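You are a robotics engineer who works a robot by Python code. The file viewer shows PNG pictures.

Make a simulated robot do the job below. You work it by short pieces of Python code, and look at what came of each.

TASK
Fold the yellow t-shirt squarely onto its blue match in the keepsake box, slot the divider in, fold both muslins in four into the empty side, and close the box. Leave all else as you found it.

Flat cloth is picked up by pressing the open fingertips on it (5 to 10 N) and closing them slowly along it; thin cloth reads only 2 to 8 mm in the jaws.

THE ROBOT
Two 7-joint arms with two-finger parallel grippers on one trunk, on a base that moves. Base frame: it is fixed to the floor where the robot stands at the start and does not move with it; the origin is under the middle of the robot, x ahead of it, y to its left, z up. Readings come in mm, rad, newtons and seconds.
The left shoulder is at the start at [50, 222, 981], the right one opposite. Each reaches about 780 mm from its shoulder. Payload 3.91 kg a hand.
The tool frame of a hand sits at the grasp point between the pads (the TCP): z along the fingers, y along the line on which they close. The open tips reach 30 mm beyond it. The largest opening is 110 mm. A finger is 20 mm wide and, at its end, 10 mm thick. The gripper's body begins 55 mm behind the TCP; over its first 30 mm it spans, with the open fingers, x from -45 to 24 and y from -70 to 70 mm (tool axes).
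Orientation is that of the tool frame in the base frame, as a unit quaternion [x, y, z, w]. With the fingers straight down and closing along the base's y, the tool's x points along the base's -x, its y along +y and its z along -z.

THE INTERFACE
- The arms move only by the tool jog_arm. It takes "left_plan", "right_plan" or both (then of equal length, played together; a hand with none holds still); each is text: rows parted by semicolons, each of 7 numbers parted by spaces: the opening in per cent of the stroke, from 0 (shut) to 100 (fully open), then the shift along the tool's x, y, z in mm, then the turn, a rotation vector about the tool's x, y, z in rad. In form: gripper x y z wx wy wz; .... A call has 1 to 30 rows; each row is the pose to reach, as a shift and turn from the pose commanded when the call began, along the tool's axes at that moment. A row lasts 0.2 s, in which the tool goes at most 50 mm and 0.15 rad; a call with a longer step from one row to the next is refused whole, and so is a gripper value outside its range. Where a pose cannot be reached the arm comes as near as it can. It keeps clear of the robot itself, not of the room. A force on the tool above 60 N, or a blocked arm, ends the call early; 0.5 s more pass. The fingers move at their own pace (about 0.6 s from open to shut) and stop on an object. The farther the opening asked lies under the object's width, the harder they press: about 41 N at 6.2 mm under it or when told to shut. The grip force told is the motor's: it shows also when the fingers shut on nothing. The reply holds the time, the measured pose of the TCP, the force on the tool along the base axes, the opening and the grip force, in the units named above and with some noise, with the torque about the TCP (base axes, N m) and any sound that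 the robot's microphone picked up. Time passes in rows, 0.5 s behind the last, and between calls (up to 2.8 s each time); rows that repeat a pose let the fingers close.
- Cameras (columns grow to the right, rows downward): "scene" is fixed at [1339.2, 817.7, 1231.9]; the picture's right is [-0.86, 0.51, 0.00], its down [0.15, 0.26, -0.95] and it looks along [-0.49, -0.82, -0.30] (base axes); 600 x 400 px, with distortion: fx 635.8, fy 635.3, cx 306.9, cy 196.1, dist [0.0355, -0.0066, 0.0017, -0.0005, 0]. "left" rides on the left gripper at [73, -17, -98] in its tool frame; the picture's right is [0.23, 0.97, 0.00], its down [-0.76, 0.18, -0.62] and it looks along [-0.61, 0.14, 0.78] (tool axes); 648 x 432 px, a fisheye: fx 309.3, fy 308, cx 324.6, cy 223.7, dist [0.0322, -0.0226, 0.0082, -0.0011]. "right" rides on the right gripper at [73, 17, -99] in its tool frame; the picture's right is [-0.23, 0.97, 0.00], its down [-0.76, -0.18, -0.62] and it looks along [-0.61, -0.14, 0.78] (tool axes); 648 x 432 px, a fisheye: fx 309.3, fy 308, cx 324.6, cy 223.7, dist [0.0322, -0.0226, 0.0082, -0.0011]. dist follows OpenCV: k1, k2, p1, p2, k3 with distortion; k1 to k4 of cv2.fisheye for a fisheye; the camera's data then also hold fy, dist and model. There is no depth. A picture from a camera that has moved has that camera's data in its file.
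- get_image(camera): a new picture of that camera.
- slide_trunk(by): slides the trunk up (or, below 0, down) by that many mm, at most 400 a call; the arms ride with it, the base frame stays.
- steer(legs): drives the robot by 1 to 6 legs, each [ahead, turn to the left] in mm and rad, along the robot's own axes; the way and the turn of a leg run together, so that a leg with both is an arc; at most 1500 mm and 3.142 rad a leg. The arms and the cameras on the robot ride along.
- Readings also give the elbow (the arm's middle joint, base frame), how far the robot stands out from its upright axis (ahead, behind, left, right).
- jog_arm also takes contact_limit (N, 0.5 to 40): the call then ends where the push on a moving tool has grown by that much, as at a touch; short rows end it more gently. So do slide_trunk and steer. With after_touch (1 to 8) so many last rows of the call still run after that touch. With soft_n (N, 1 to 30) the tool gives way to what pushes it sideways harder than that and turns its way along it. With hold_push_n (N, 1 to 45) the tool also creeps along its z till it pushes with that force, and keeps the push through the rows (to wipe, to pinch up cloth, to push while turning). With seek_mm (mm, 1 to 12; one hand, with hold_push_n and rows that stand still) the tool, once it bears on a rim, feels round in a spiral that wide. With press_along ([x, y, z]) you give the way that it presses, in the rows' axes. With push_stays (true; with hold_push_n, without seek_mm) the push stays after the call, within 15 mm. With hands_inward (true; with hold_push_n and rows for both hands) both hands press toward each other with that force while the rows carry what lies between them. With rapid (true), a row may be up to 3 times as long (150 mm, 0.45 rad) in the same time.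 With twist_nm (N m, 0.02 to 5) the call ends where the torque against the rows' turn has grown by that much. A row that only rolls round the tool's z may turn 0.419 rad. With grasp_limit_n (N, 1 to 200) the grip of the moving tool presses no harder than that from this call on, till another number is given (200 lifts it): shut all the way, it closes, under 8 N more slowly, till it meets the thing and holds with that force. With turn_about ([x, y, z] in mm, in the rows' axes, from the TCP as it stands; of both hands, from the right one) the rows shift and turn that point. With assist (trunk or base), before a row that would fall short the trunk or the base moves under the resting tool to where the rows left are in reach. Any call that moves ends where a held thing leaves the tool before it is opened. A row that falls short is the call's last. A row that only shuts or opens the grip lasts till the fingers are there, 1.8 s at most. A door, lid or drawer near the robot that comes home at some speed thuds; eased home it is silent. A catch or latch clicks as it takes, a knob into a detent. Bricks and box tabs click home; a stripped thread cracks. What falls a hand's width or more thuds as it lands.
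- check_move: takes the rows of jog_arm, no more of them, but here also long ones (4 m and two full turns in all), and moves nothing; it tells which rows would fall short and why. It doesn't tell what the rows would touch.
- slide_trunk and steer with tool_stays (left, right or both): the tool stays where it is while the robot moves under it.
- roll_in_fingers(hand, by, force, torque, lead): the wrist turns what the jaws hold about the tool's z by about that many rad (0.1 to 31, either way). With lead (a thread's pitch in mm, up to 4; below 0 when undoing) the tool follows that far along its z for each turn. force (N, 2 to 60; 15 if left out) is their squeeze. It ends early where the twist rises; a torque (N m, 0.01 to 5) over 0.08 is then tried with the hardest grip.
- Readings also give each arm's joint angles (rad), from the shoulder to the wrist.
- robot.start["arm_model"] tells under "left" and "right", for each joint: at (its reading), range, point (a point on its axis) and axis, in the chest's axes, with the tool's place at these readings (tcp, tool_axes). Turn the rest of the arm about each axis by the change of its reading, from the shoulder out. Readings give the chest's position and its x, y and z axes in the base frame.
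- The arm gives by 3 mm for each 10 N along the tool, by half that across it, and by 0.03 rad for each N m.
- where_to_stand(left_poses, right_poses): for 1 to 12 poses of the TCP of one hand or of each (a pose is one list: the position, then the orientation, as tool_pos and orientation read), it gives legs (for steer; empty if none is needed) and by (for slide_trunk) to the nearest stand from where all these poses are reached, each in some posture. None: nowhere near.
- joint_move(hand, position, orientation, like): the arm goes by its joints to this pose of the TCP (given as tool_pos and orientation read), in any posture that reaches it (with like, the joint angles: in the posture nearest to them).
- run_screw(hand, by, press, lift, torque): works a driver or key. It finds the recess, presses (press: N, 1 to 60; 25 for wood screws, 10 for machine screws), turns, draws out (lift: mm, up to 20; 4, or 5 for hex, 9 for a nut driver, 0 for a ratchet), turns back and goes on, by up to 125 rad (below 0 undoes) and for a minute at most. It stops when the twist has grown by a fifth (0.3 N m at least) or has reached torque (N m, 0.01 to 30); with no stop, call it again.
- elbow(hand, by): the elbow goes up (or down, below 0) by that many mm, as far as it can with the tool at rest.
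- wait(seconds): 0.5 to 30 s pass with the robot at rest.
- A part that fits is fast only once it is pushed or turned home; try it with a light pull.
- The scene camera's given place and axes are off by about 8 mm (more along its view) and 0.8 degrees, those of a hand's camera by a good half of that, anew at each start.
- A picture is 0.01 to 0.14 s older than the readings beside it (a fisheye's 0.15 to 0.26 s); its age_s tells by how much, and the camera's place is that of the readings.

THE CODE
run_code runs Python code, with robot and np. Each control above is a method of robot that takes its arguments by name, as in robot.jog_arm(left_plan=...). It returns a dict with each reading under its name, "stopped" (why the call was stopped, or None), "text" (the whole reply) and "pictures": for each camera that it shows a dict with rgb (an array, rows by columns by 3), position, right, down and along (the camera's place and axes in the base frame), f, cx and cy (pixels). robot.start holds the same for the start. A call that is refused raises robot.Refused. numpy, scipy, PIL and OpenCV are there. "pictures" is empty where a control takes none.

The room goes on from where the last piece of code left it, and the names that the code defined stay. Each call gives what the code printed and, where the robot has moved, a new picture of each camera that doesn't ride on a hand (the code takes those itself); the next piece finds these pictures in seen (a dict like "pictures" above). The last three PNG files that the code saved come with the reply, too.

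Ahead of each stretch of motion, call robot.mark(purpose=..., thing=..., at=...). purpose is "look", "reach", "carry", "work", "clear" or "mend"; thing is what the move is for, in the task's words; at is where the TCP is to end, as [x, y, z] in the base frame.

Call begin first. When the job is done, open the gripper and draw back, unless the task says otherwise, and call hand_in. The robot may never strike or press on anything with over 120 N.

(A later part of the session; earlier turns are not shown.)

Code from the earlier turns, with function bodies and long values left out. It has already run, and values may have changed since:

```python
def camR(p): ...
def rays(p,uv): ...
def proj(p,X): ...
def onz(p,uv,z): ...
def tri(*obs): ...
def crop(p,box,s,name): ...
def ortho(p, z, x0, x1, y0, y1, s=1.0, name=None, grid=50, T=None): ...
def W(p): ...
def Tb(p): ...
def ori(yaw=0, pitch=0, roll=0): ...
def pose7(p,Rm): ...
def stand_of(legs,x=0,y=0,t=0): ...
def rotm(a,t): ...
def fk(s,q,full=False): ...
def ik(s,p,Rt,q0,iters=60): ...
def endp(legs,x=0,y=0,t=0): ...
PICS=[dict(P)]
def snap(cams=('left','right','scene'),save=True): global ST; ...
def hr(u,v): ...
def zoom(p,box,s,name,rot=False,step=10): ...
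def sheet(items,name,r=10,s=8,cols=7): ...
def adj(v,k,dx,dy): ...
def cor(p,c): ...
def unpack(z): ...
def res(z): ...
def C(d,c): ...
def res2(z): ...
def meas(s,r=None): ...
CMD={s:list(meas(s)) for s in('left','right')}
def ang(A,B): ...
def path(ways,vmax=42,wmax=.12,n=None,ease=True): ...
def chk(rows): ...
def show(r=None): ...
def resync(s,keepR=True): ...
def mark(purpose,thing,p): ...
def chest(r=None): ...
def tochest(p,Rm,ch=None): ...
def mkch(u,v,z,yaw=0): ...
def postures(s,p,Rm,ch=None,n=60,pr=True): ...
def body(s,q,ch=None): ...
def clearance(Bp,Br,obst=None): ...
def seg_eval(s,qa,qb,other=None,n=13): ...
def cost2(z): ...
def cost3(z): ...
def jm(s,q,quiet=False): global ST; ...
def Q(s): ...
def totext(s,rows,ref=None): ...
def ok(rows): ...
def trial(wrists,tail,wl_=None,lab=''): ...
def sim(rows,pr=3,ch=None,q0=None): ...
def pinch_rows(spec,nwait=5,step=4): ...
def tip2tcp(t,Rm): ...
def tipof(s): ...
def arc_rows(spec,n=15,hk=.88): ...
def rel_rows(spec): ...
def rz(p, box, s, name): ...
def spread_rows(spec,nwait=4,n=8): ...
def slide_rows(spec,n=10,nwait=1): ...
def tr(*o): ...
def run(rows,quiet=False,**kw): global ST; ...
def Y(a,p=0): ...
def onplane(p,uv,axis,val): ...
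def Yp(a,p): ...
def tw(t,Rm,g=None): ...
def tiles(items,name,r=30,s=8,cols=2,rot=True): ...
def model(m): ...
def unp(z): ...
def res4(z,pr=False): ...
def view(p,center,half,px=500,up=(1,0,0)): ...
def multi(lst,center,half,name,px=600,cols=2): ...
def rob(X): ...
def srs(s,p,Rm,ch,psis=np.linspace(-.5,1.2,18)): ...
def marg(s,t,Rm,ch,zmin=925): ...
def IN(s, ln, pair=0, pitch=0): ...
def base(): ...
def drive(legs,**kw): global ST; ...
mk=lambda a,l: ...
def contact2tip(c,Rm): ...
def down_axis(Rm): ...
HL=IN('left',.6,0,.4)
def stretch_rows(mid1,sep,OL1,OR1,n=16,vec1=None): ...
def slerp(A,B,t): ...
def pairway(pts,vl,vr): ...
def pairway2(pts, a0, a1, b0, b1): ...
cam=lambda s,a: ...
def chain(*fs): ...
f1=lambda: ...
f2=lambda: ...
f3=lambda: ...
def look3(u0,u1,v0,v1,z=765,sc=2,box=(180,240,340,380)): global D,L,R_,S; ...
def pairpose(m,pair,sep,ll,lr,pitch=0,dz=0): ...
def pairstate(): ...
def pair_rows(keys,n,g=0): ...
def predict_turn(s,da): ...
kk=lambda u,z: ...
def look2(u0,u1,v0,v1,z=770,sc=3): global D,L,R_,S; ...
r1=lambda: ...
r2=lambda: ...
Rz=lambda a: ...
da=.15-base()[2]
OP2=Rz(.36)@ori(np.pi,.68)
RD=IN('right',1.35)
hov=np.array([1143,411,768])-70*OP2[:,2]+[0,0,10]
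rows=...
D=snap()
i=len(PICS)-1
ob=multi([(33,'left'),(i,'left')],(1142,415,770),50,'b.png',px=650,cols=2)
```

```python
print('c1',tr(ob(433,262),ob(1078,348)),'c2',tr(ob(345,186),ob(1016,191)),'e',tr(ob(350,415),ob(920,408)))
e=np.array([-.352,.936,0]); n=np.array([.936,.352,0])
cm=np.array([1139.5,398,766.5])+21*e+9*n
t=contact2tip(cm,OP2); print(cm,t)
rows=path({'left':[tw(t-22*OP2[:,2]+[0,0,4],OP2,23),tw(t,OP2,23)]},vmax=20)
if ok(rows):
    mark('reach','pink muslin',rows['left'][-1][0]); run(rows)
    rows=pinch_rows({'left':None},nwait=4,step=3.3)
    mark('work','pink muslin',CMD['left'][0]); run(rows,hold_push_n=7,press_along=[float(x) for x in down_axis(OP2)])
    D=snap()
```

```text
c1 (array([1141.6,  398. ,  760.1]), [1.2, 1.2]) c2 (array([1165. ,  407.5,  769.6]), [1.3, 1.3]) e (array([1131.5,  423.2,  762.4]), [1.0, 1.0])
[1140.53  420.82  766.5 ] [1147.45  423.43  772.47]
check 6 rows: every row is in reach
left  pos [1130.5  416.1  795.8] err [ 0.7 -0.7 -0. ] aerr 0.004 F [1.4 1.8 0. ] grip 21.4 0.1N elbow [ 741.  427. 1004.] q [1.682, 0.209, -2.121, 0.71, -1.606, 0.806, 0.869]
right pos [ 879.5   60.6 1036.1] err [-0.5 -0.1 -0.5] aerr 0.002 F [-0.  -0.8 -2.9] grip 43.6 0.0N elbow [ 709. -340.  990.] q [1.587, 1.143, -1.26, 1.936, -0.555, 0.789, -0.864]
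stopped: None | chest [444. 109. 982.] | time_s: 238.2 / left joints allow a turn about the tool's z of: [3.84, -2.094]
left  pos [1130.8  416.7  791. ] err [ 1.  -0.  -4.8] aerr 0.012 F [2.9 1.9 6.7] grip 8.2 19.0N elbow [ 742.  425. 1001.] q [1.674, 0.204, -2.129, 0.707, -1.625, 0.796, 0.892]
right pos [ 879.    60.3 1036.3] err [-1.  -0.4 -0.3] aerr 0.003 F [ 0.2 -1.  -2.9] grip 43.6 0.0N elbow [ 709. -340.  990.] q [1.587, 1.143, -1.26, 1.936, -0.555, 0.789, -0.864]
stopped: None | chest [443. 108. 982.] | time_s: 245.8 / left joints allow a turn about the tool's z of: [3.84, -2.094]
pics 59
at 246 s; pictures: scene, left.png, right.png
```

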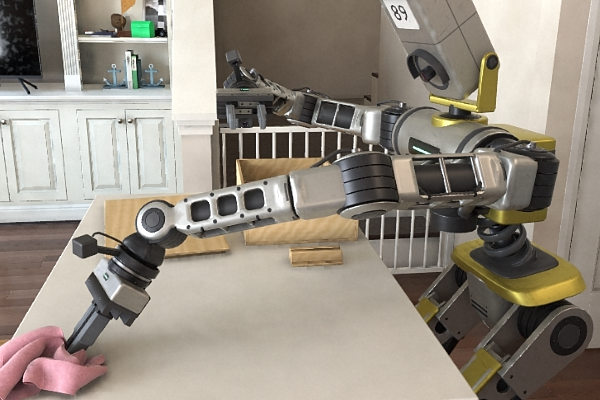

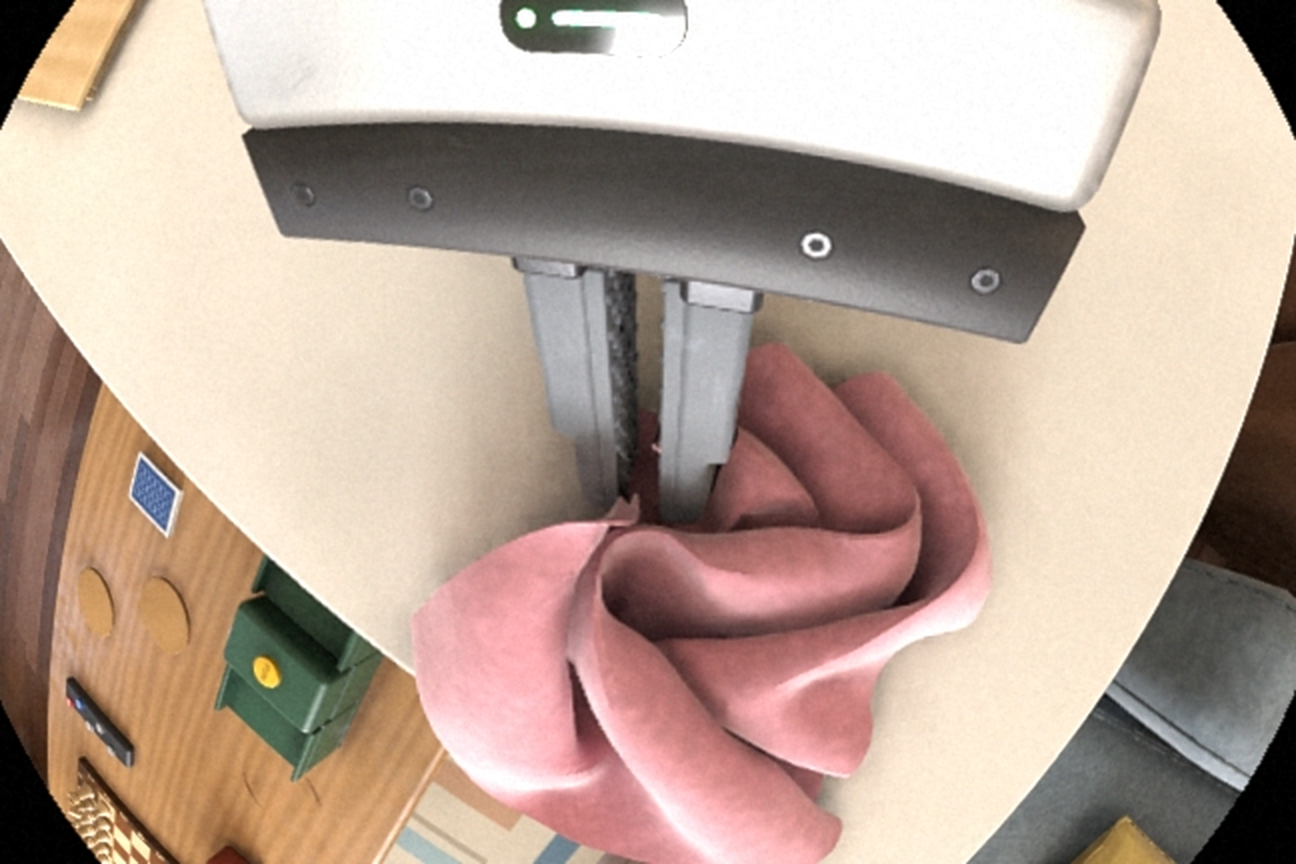

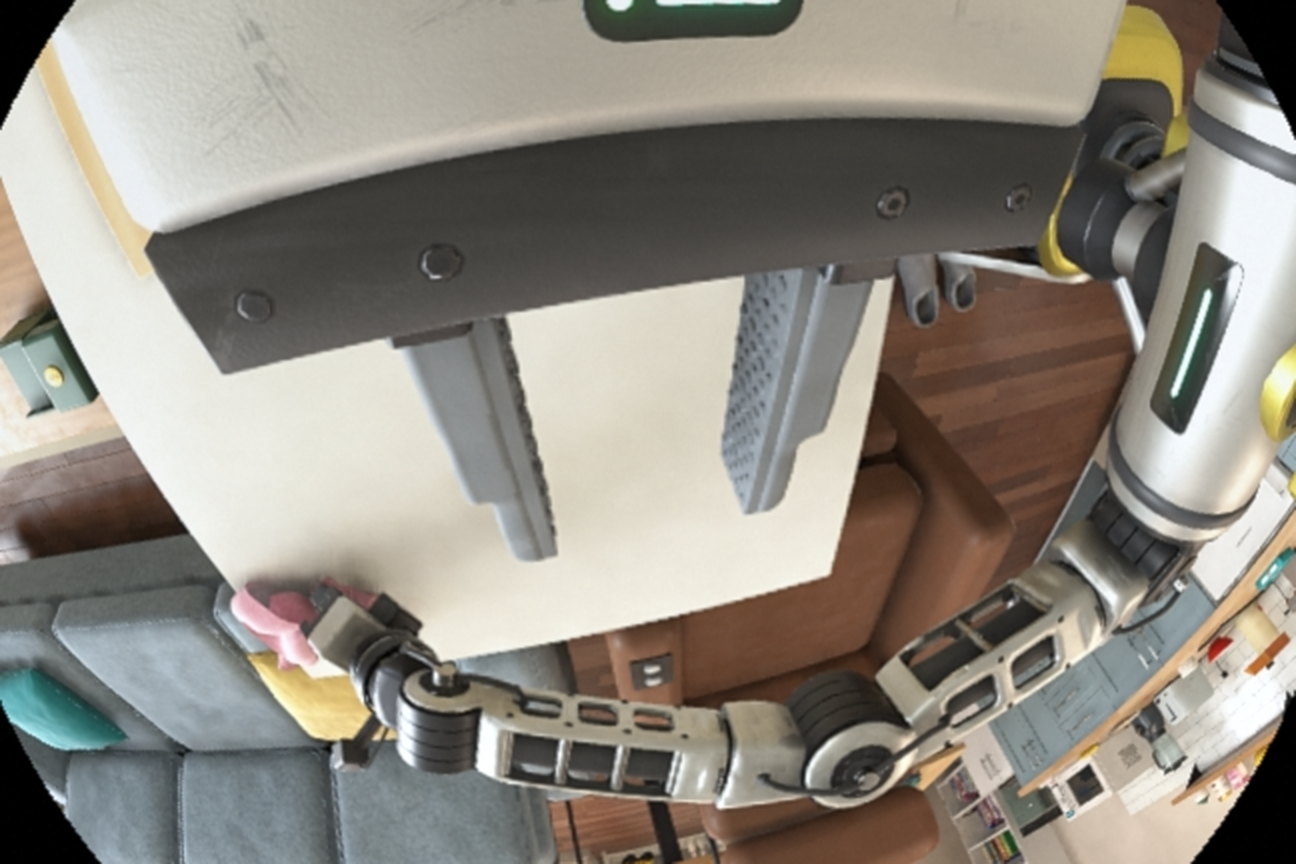

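```python
D=snap(); rz(D['left'],(500,320,900,620),6,'a.png'); zoom(D['scene'],(0,300,130,400),8,'b.png')
ortho(C(D,'left'),770,1080,1200,360,480,7,'c.png',10,W)
```

```text
pics 60
at 246 s; pictures: a.png, b.png, c.png
```

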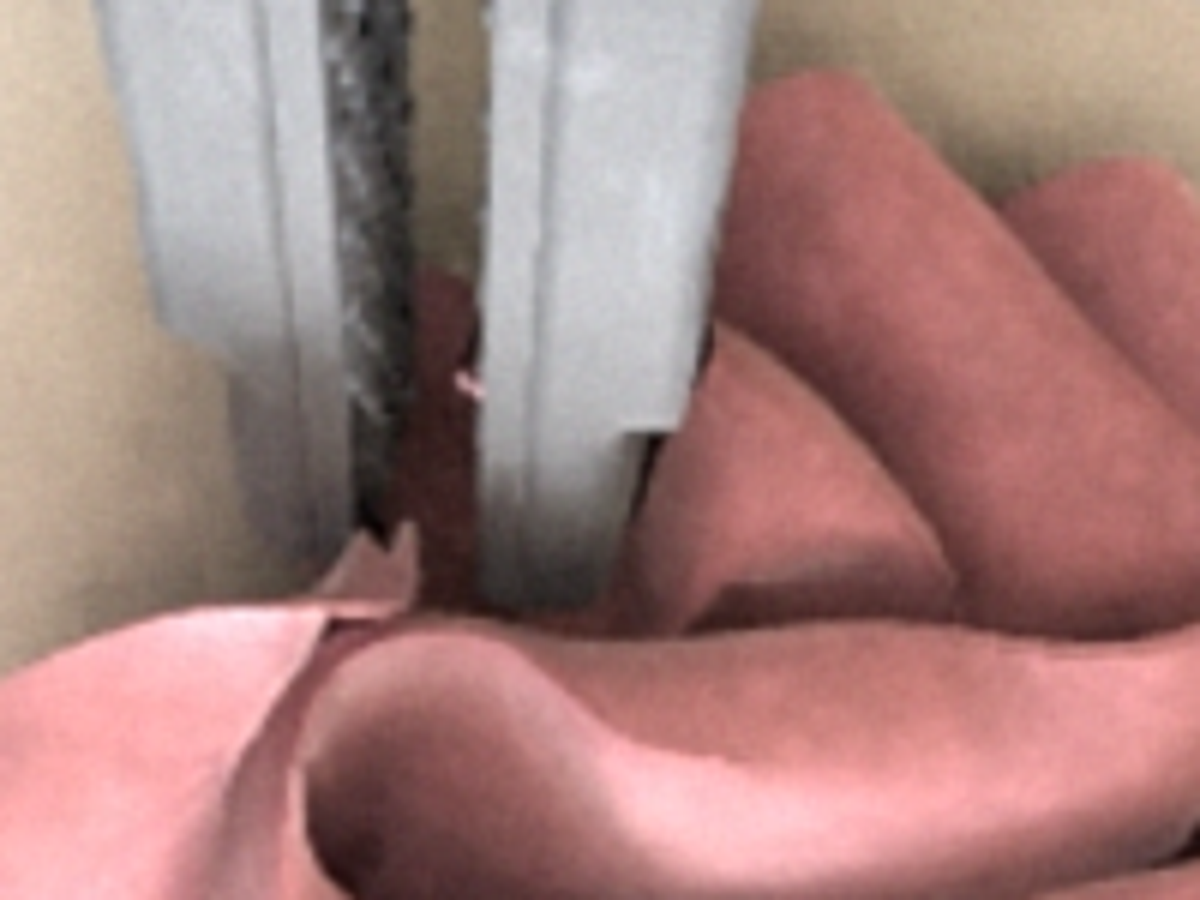

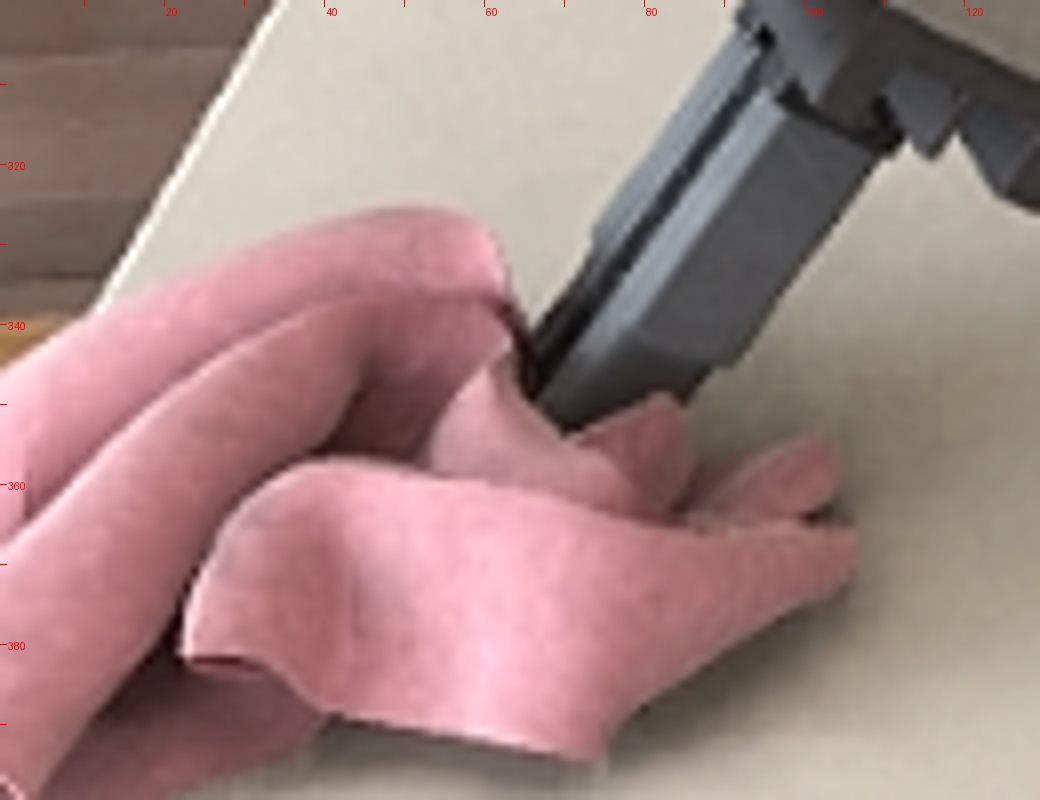

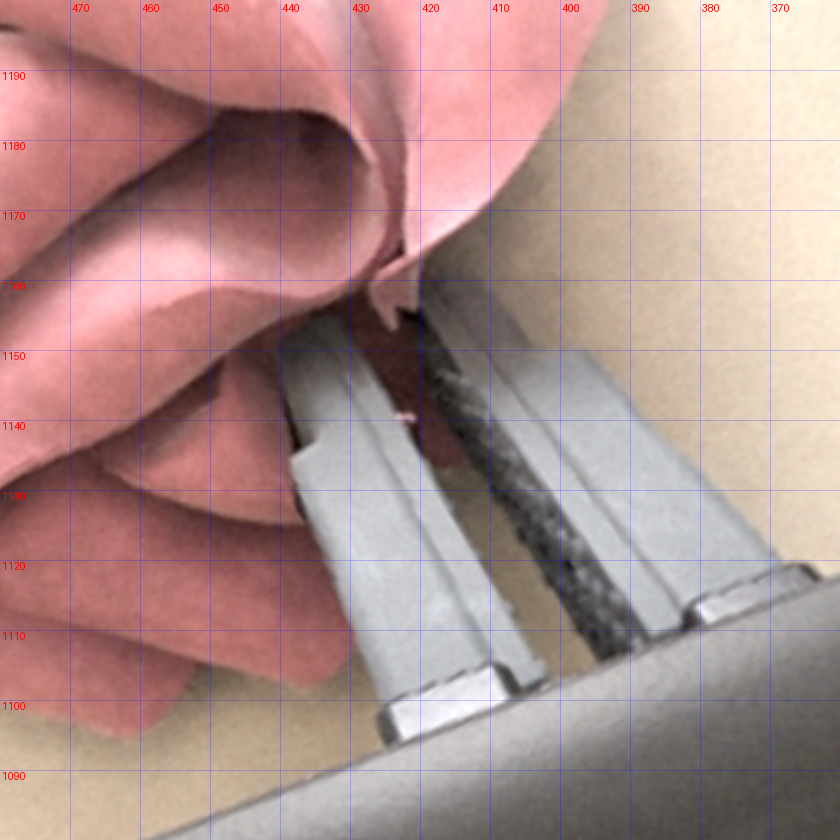

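```python
a=tipof('left')
rows={'left':[(CMD['left'][0]+[0,0,2],OP2,0)]*2}
rows=chain(lambda:rows,lambda:path({'left':[tw(a+[-2,-1,25],OP2,0),tw(a+[-25,-12,90],slerp(OP2,HL,.08),0)]},vmax=26))
rows={'left':rows['left']}
if ok(rows):
    mark('carry','pink muslin',rows['left'][-1][0]); run(rows,grasp_limit_n=200)
```

```text
check 7 rows: every row is in reach
left  pos [1103.7  406.5  876.2] err [ 0.1 -0.2 -3.7] aerr 0.003 F [ 1.4  1.9 -0.8] grip 2.0 41.3N elbow [ 713.  469. 1061.] q [1.89, 0.367, -2.091, 1.031, -1.627, 0.866, 0.822]
right pos [ 879.5   60.5 1036. ] err [-0.5 -0.2 -0.6] aerr 0.003 F [ 0.3 -0.8 -3.1] grip 43.6 0.1N elbow [ 709. -340.  990.] q [1.587, 1.143, -1.26, 1.936, -0.555, 0.789, -0.864]
stopped: None | chest [444. 108. 982.] | time_s: 247.6 / left joints allow a turn about the tool's z of: [3.665, -2.094]
at 248 s; pictures: scene
```

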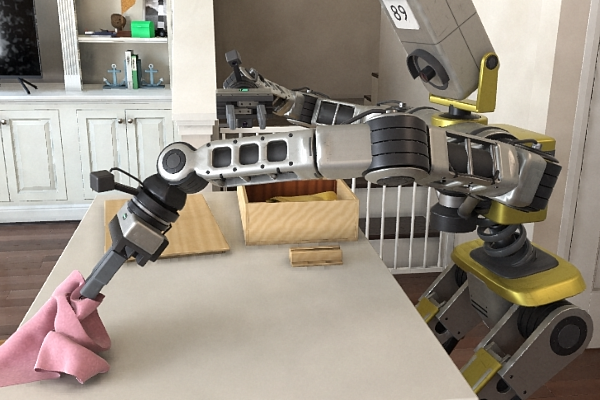

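```python
D=snap(); zoom(D['scene'],(0,240,160,400),6,'a.png')
```

```text
pics 61
at 248 s; pictures: left.png, right.png, a.png
```

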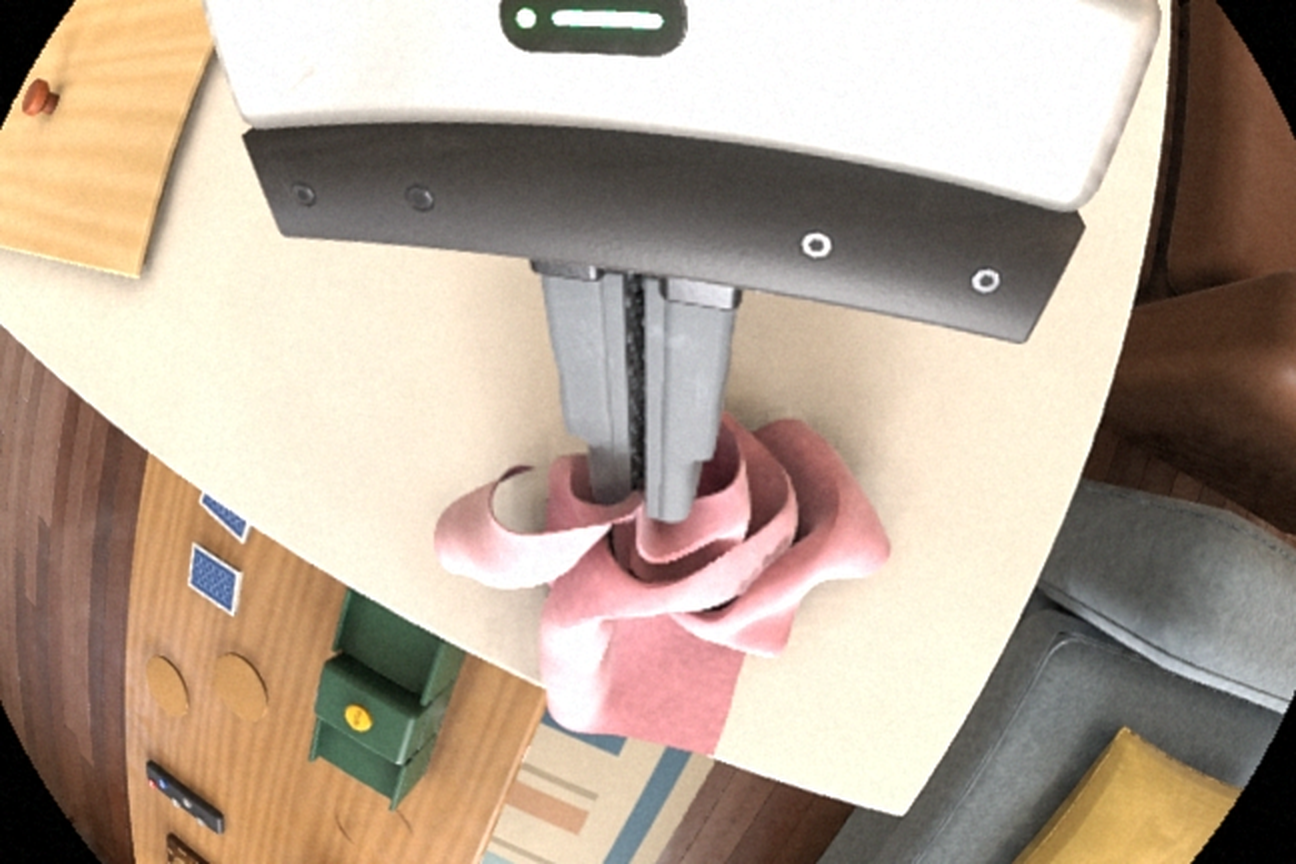

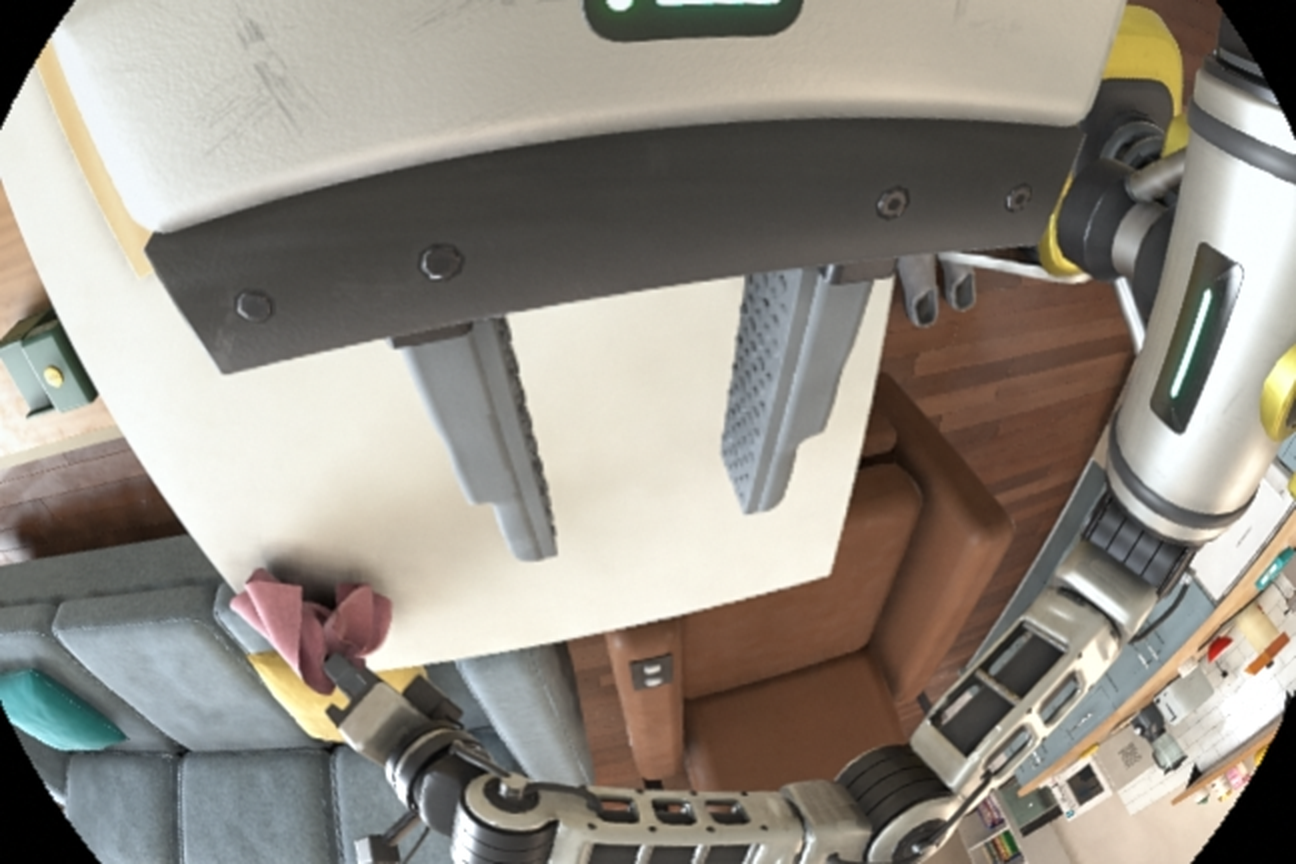

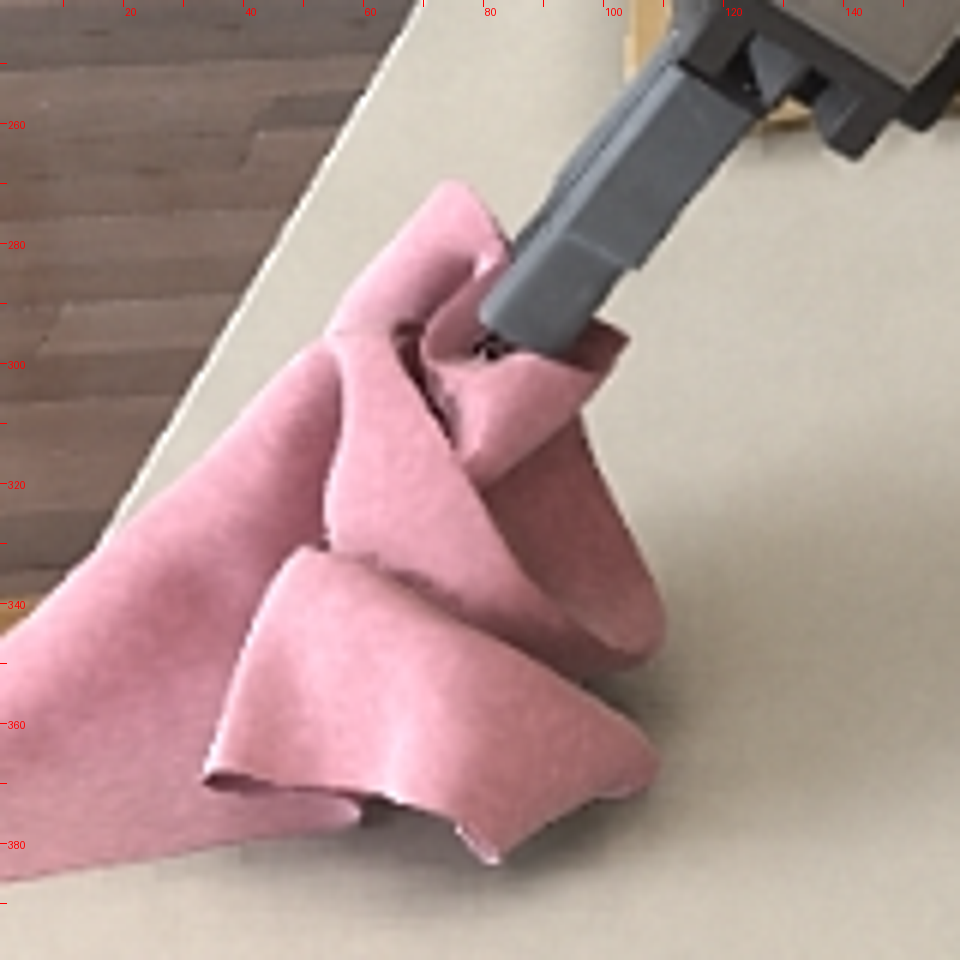

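```python
a=tipof('left'); Rn=CMD['left'][1]
rows=path({'left':[tw((1060,385,990),slerp(Rn,HL,.42),0),tw((885,330,1150),HL,0)]},vmax=36,wmax=.13)
sim(rows,4)
if ok(rows):
    mark('carry','pink muslin',rows['left'][-1][0]); run(rows)
```

```text
left 0 [1100.  406.  893.] [ 1.92  0.4  -2.07  1.07 -1.61  0.87  0.74] elbow [ 706.  476. 1069.] 0 0.0
left 4 [1058.  396.  983.] [ 2.05  0.61 -1.91  1.26 -1.41  0.9   0.09] elbow [ 660.  524. 1093.] 0 0.0
left 8 [ 996.  380. 1068.] [ 2.12  0.72 -1.71  1.28 -1.14  1.14 -0.53] elbow [ 631.  546. 1104.] 0 0.0
left 12 [ 910.  357. 1147.] [ 2.22  0.73 -1.54  1.24 -0.92  1.48 -0.97] elbow [ 614.  547. 1124.] 0 0.0
left 14 [ 875.  347. 1173.] [ 2.26  0.72 -1.49  1.22 -0.85  1.61 -1.08] elbow [ 609.  543. 1134.] 0 0.0
check 15 rows: every row is in reach
left  pos [ 875.9  346.9 1168.3] err [ 0.6 -0.1 -4.5] aerr 0.005 F [0.  3.  1.7] grip 2.0 40.7N elbow [ 610.  543. 1132.] q [2.251, 0.721, -1.485, 1.229, -0.855, 1.604, -1.075]
right pos [ 879.6   60.5 1035.9] err [-0.4 -0.2 -0.7] aerr 0.002 F [ 0.9 -0.9 -2.6] grip 43.6 0.0N elbow [ 709. -340.  990.] q [1.587, 1.143, -1.26, 1.936, -0.555, 0.789, -0.862]
stopped: None | chest [444. 109. 982.] | time_s: 251.4 / left joints allow a turn about the tool's z of: [1.92, -4.538]
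resync left
at 251 s; pictures: scene
```

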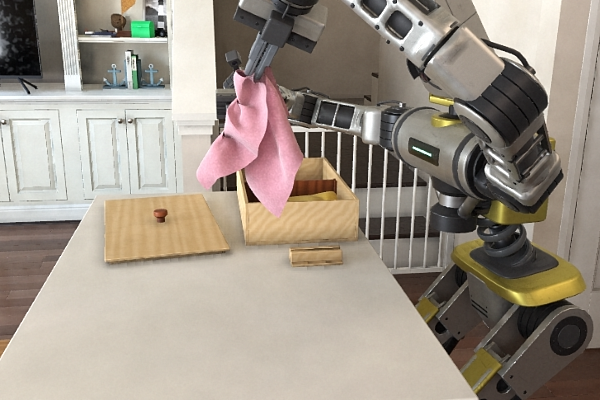

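```python
D=snap(); zoom(D['scene'],(180,50,340,280),5,'a.png')
```

```text
pics 62
at 253 s; pictures: left.png, right.png, a.png
```

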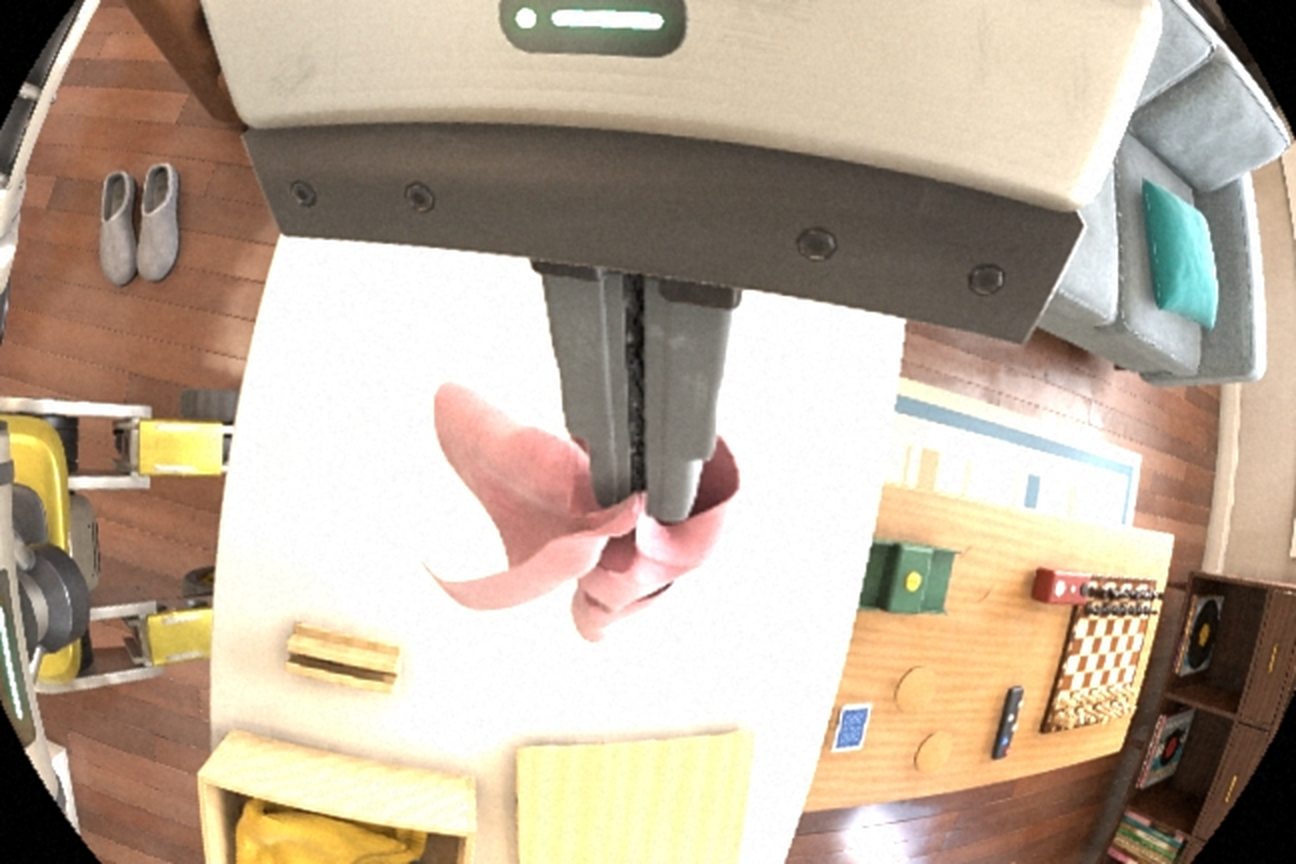

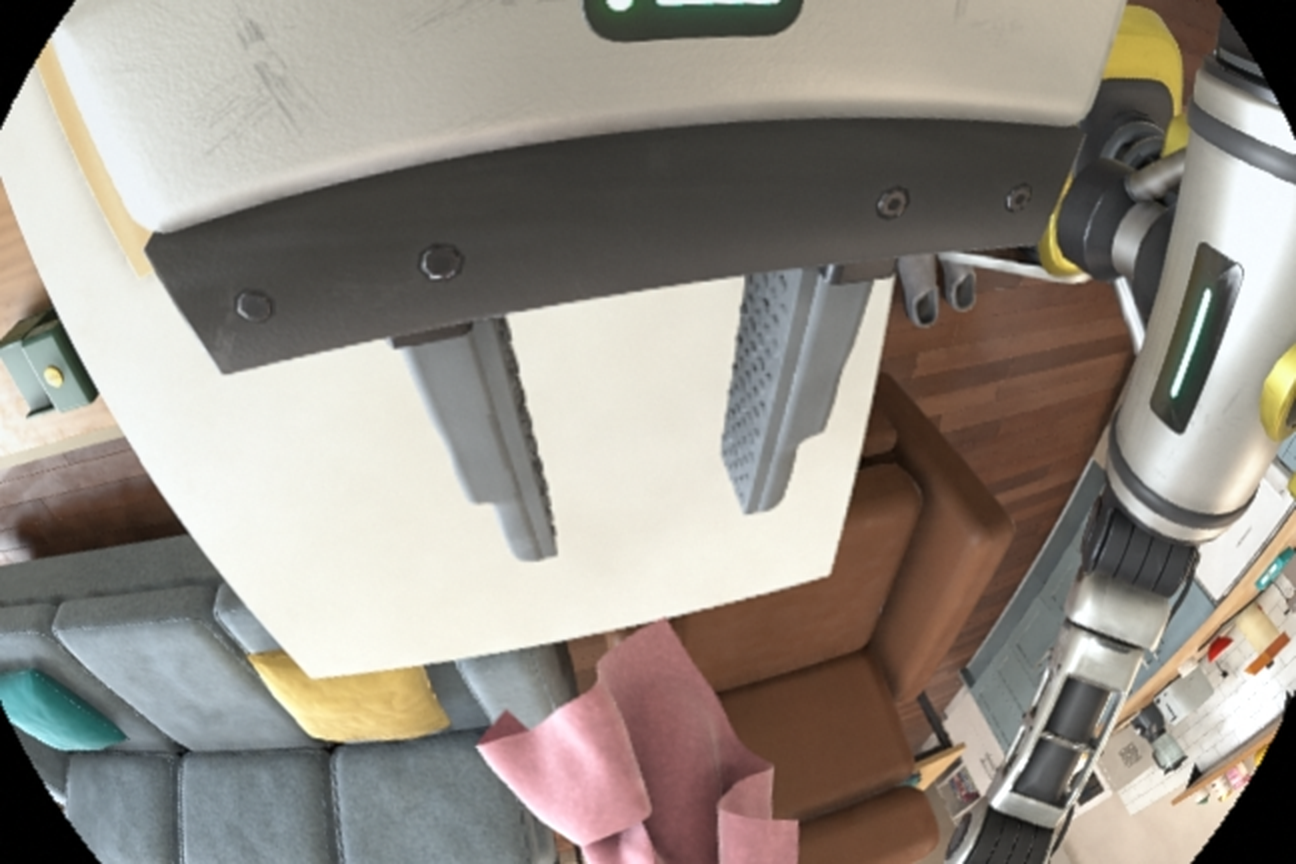

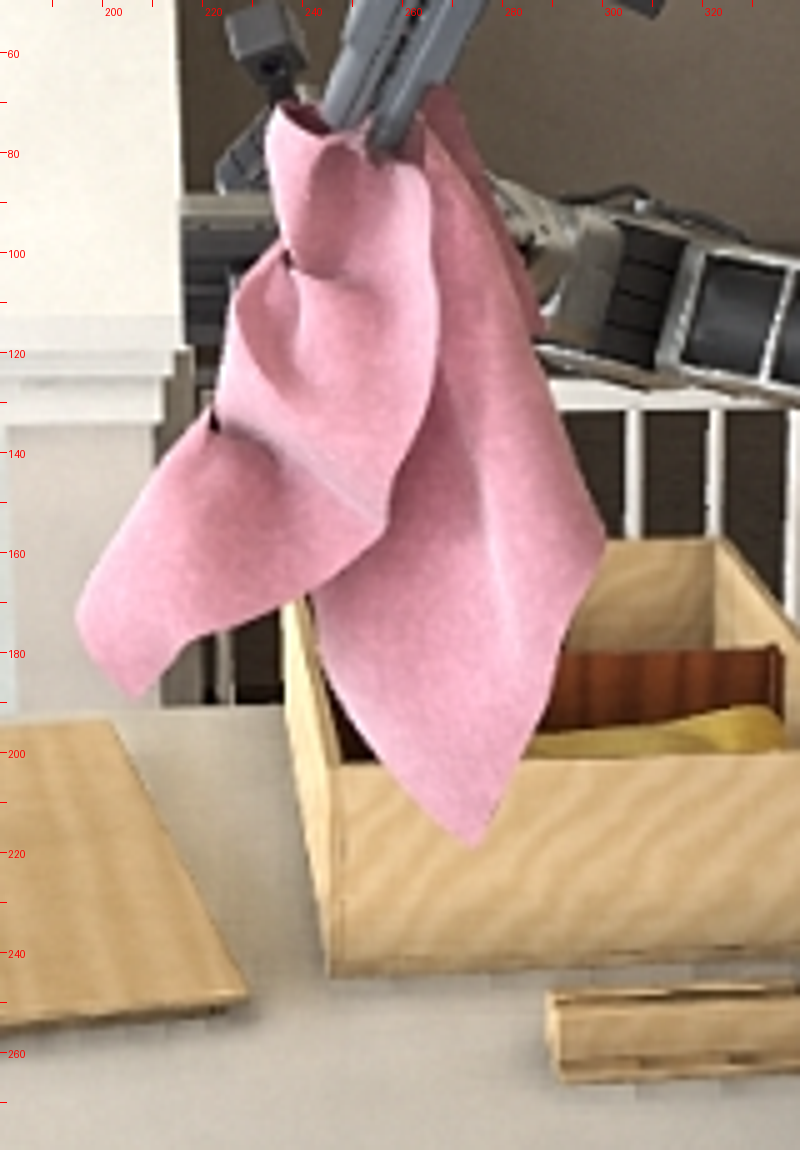

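```python
S,L,R_=C(D,'scene'),C(D,'left'),C(D,'right')
print('E',tr((S,(274.5,219)),(R_,hr(667,620))))
print('E side near',tr((S,(300.5,157)),(R_,hr(772,768))), tr((S,(300.5,157)),(L,hr(440,385))))
print('E side far',tr((S,(245,185)),(R_,hr(597,665))))
print('F',tr((S,(207,189)),(R_,hr(508,710))),'F2',tr((S,(195,172)),(R_,hr(476,746))))
print('G',tr((L,hr(425,567)),(R_,hr(798,821))),tr((L,hr(425,567)),(R_,hr(718,803))), tr((S,(288,116)),(L,hr(425,567))))
ob=multi([(62,'scene'),(62,'right')],(870,340,990),120,'a.png',px=700,cols=2)
rz(D['left'],(400,360,780,660),6,'b.png')
```

```text
E (array([853.1, 322.7, 921.6]), [0.6, 0.6])
E side near (array([ 817.1,  350.9, 1026.3]), [1.7, 1.7]) (array([ 819.8,  350. , 1025. ]), [1.4, 1.4])
E side far (array([898.8, 281.5, 965.5]), [2.6, 2.6])
F (array([956.4, 308.6, 968.7]), [1.2, 1.2]) F2 (array([973.9, 296.8, 993. ]), [1.6, 1.6])
G (array([ 830. ,  282.2, 1076.3]), [2.2, 2.2]) (array([ 846. ,  279.8, 1057.2]), [15.0, 15.0]) (array([ 830.4,  282.4, 1074.4]), [1.5, 1.5])
at 253 s; pictures: a.png, b.png
```

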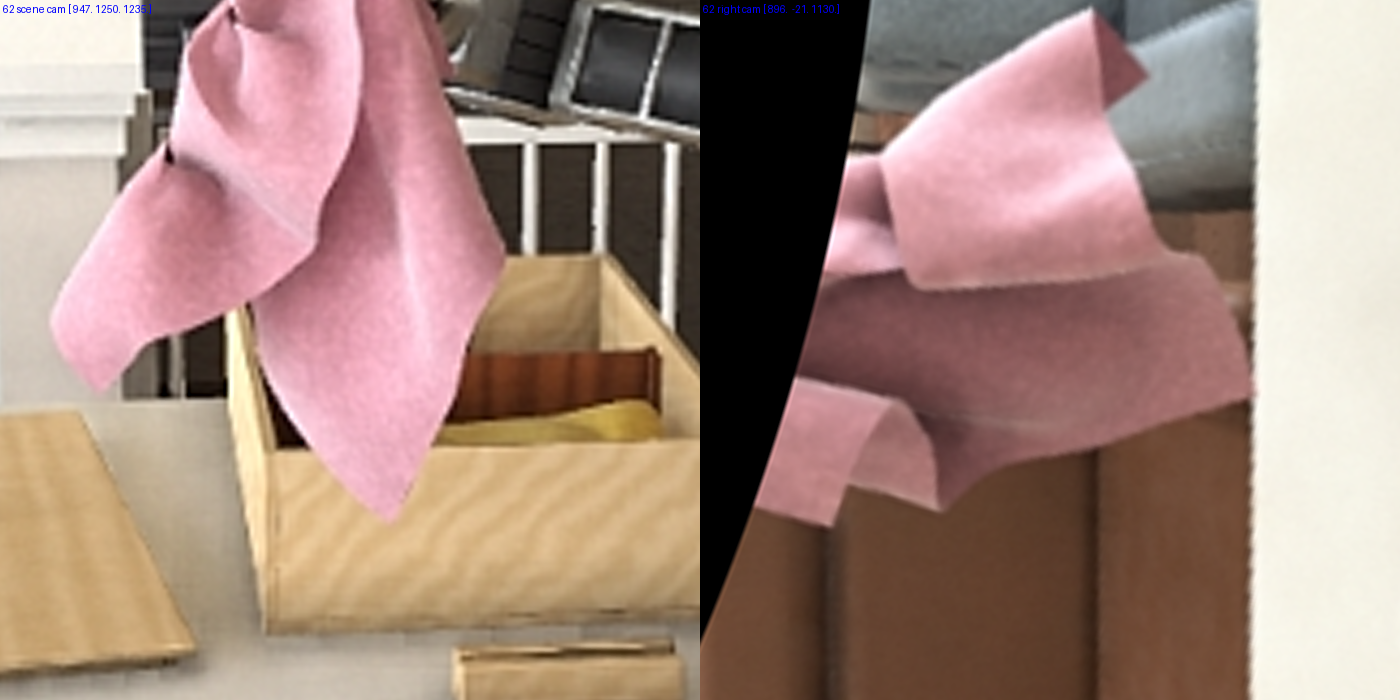

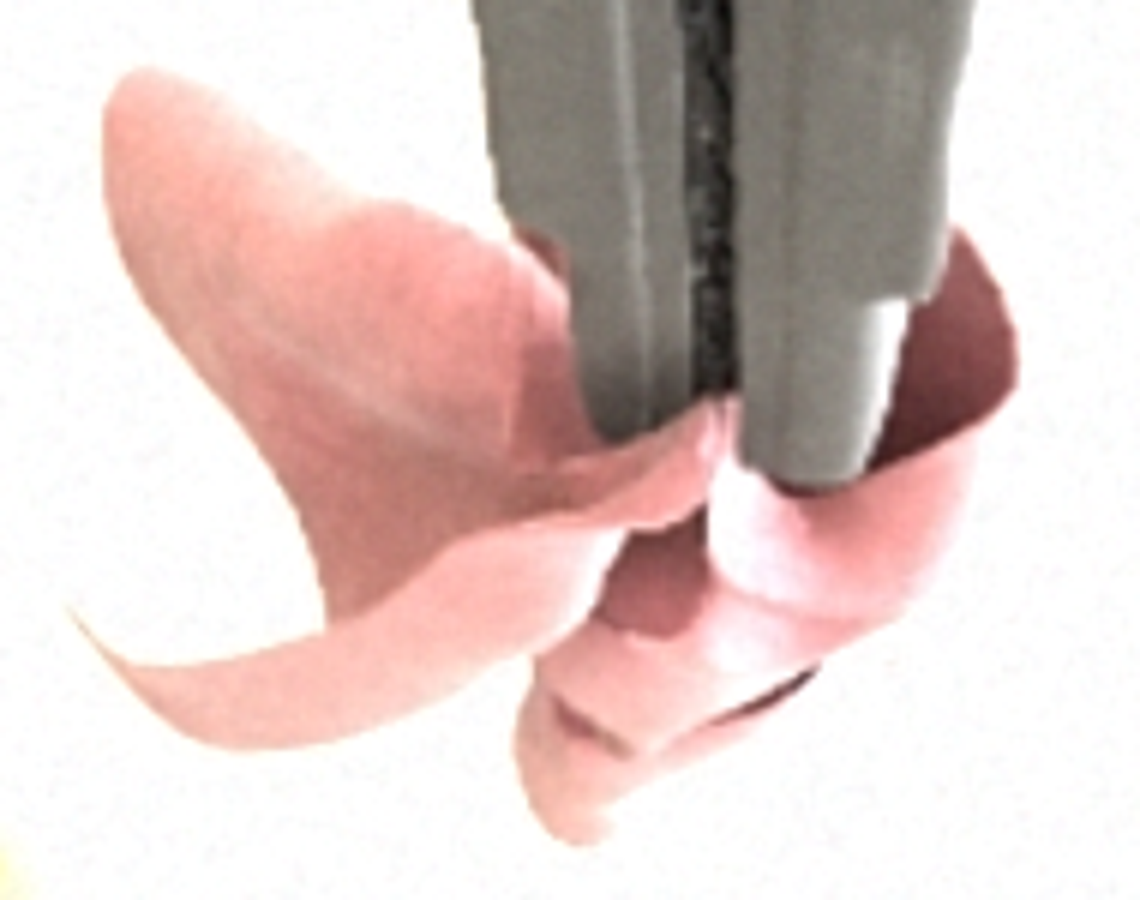

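```python
HL2=IN('left',.45,0,.4)@Rz(-1.7)
OG=Rz(-.55)@IN('right',1.3)
rows=path({'left':[tw((868,335,1150),HL2,0)],'right':[tw((850,165,1085),OG,40)]},vmax=36,wmax=.14)
sim(rows,5)
if ok(rows):
    mark('reach','pink muslin',rows['right'][-1][0]); run(rows)
```

```text
left 0 [ 875.  347. 1169.] [ 2.26  0.73 -1.5   1.24 -0.85  1.59 -1.  ] elbow [ 608.  545. 1132.] 0 0.0
left 5 [ 868.  347. 1171.] [ 2.36  0.74 -1.61  1.29 -0.83  1.55 -0.33] elbow [ 591.  546. 1146.] 0 0.0
left 10 [ 861.  348. 1174.] [ 2.45  0.72 -1.73  1.3  -0.79  1.55  0.31] elbow [ 580.  540. 1162.] 0 0.0
left 13 [ 857.  348. 1175.] [ 2.5   0.7  -1.79  1.28 -0.76  1.57  0.61] elbow [ 576.  534. 1170.] 0 0.0
right 0 [ 878.   64. 1039.] [ 1.61  1.15 -1.27  1.96 -0.59  0.76 -0.82] elbow [ 708. -341.  993.] 0 0.0
right 5 [ 861.   95. 1061.] [ 1.9   1.13 -1.48  2.14 -1.    0.5  -0.23] elbow [ 704. -339. 1030.] 0 0.0
right 10 [ 843.  126. 1083.] [ 2.24  1.01 -1.69  2.26 -1.68  0.48  0.68] elbow [ 704. -319. 1088.] 0 0.0
right 13 [ 835.  140. 1093.] [ 2.29  0.92 -1.67  2.28 -1.88  0.61  1.  ] elbow [ 711. -301. 1109.] 0 0.0
check 14 rows: every row is in reach
left  pos [ 858.   347.6 1174.7] err [ 0.5 -0.5 -0.2] aerr 0.006 F [1.3 2.4 0.8] grip 2.0 40.7N elbow [ 576.  534. 1172.] q [2.498, 0.702, -1.798, 1.285, -0.759, 1.567, 0.606]
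right pos [ 834.2  140.5 1092. ] err [-0.7  0.1 -1. ] aerr 0.006 F [ 2.   0.1 -0.5] grip 40.6 0.1N elbow [ 710. -301. 1112.] q [2.3, 0.92, -1.686, 2.292, -1.901, 0.6, 1.018]
stopped: None | chest [444. 108. 983.] | time_s: 257.5 / left joints allow a turn about the tool's z of: [3.84, -2.618] / right joints allow a turn about the tool's z of: [2.094, -4.887]
at 257 s; pictures: scene
```

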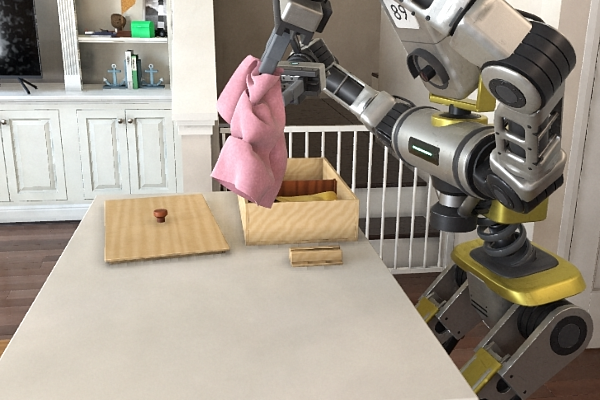

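```python
D=snap(); zoom(D['scene'],(180,50,340,280),5,'a.png')
```

```text
pics 63
at 258 s; pictures: left.png, right.png, a.png
```

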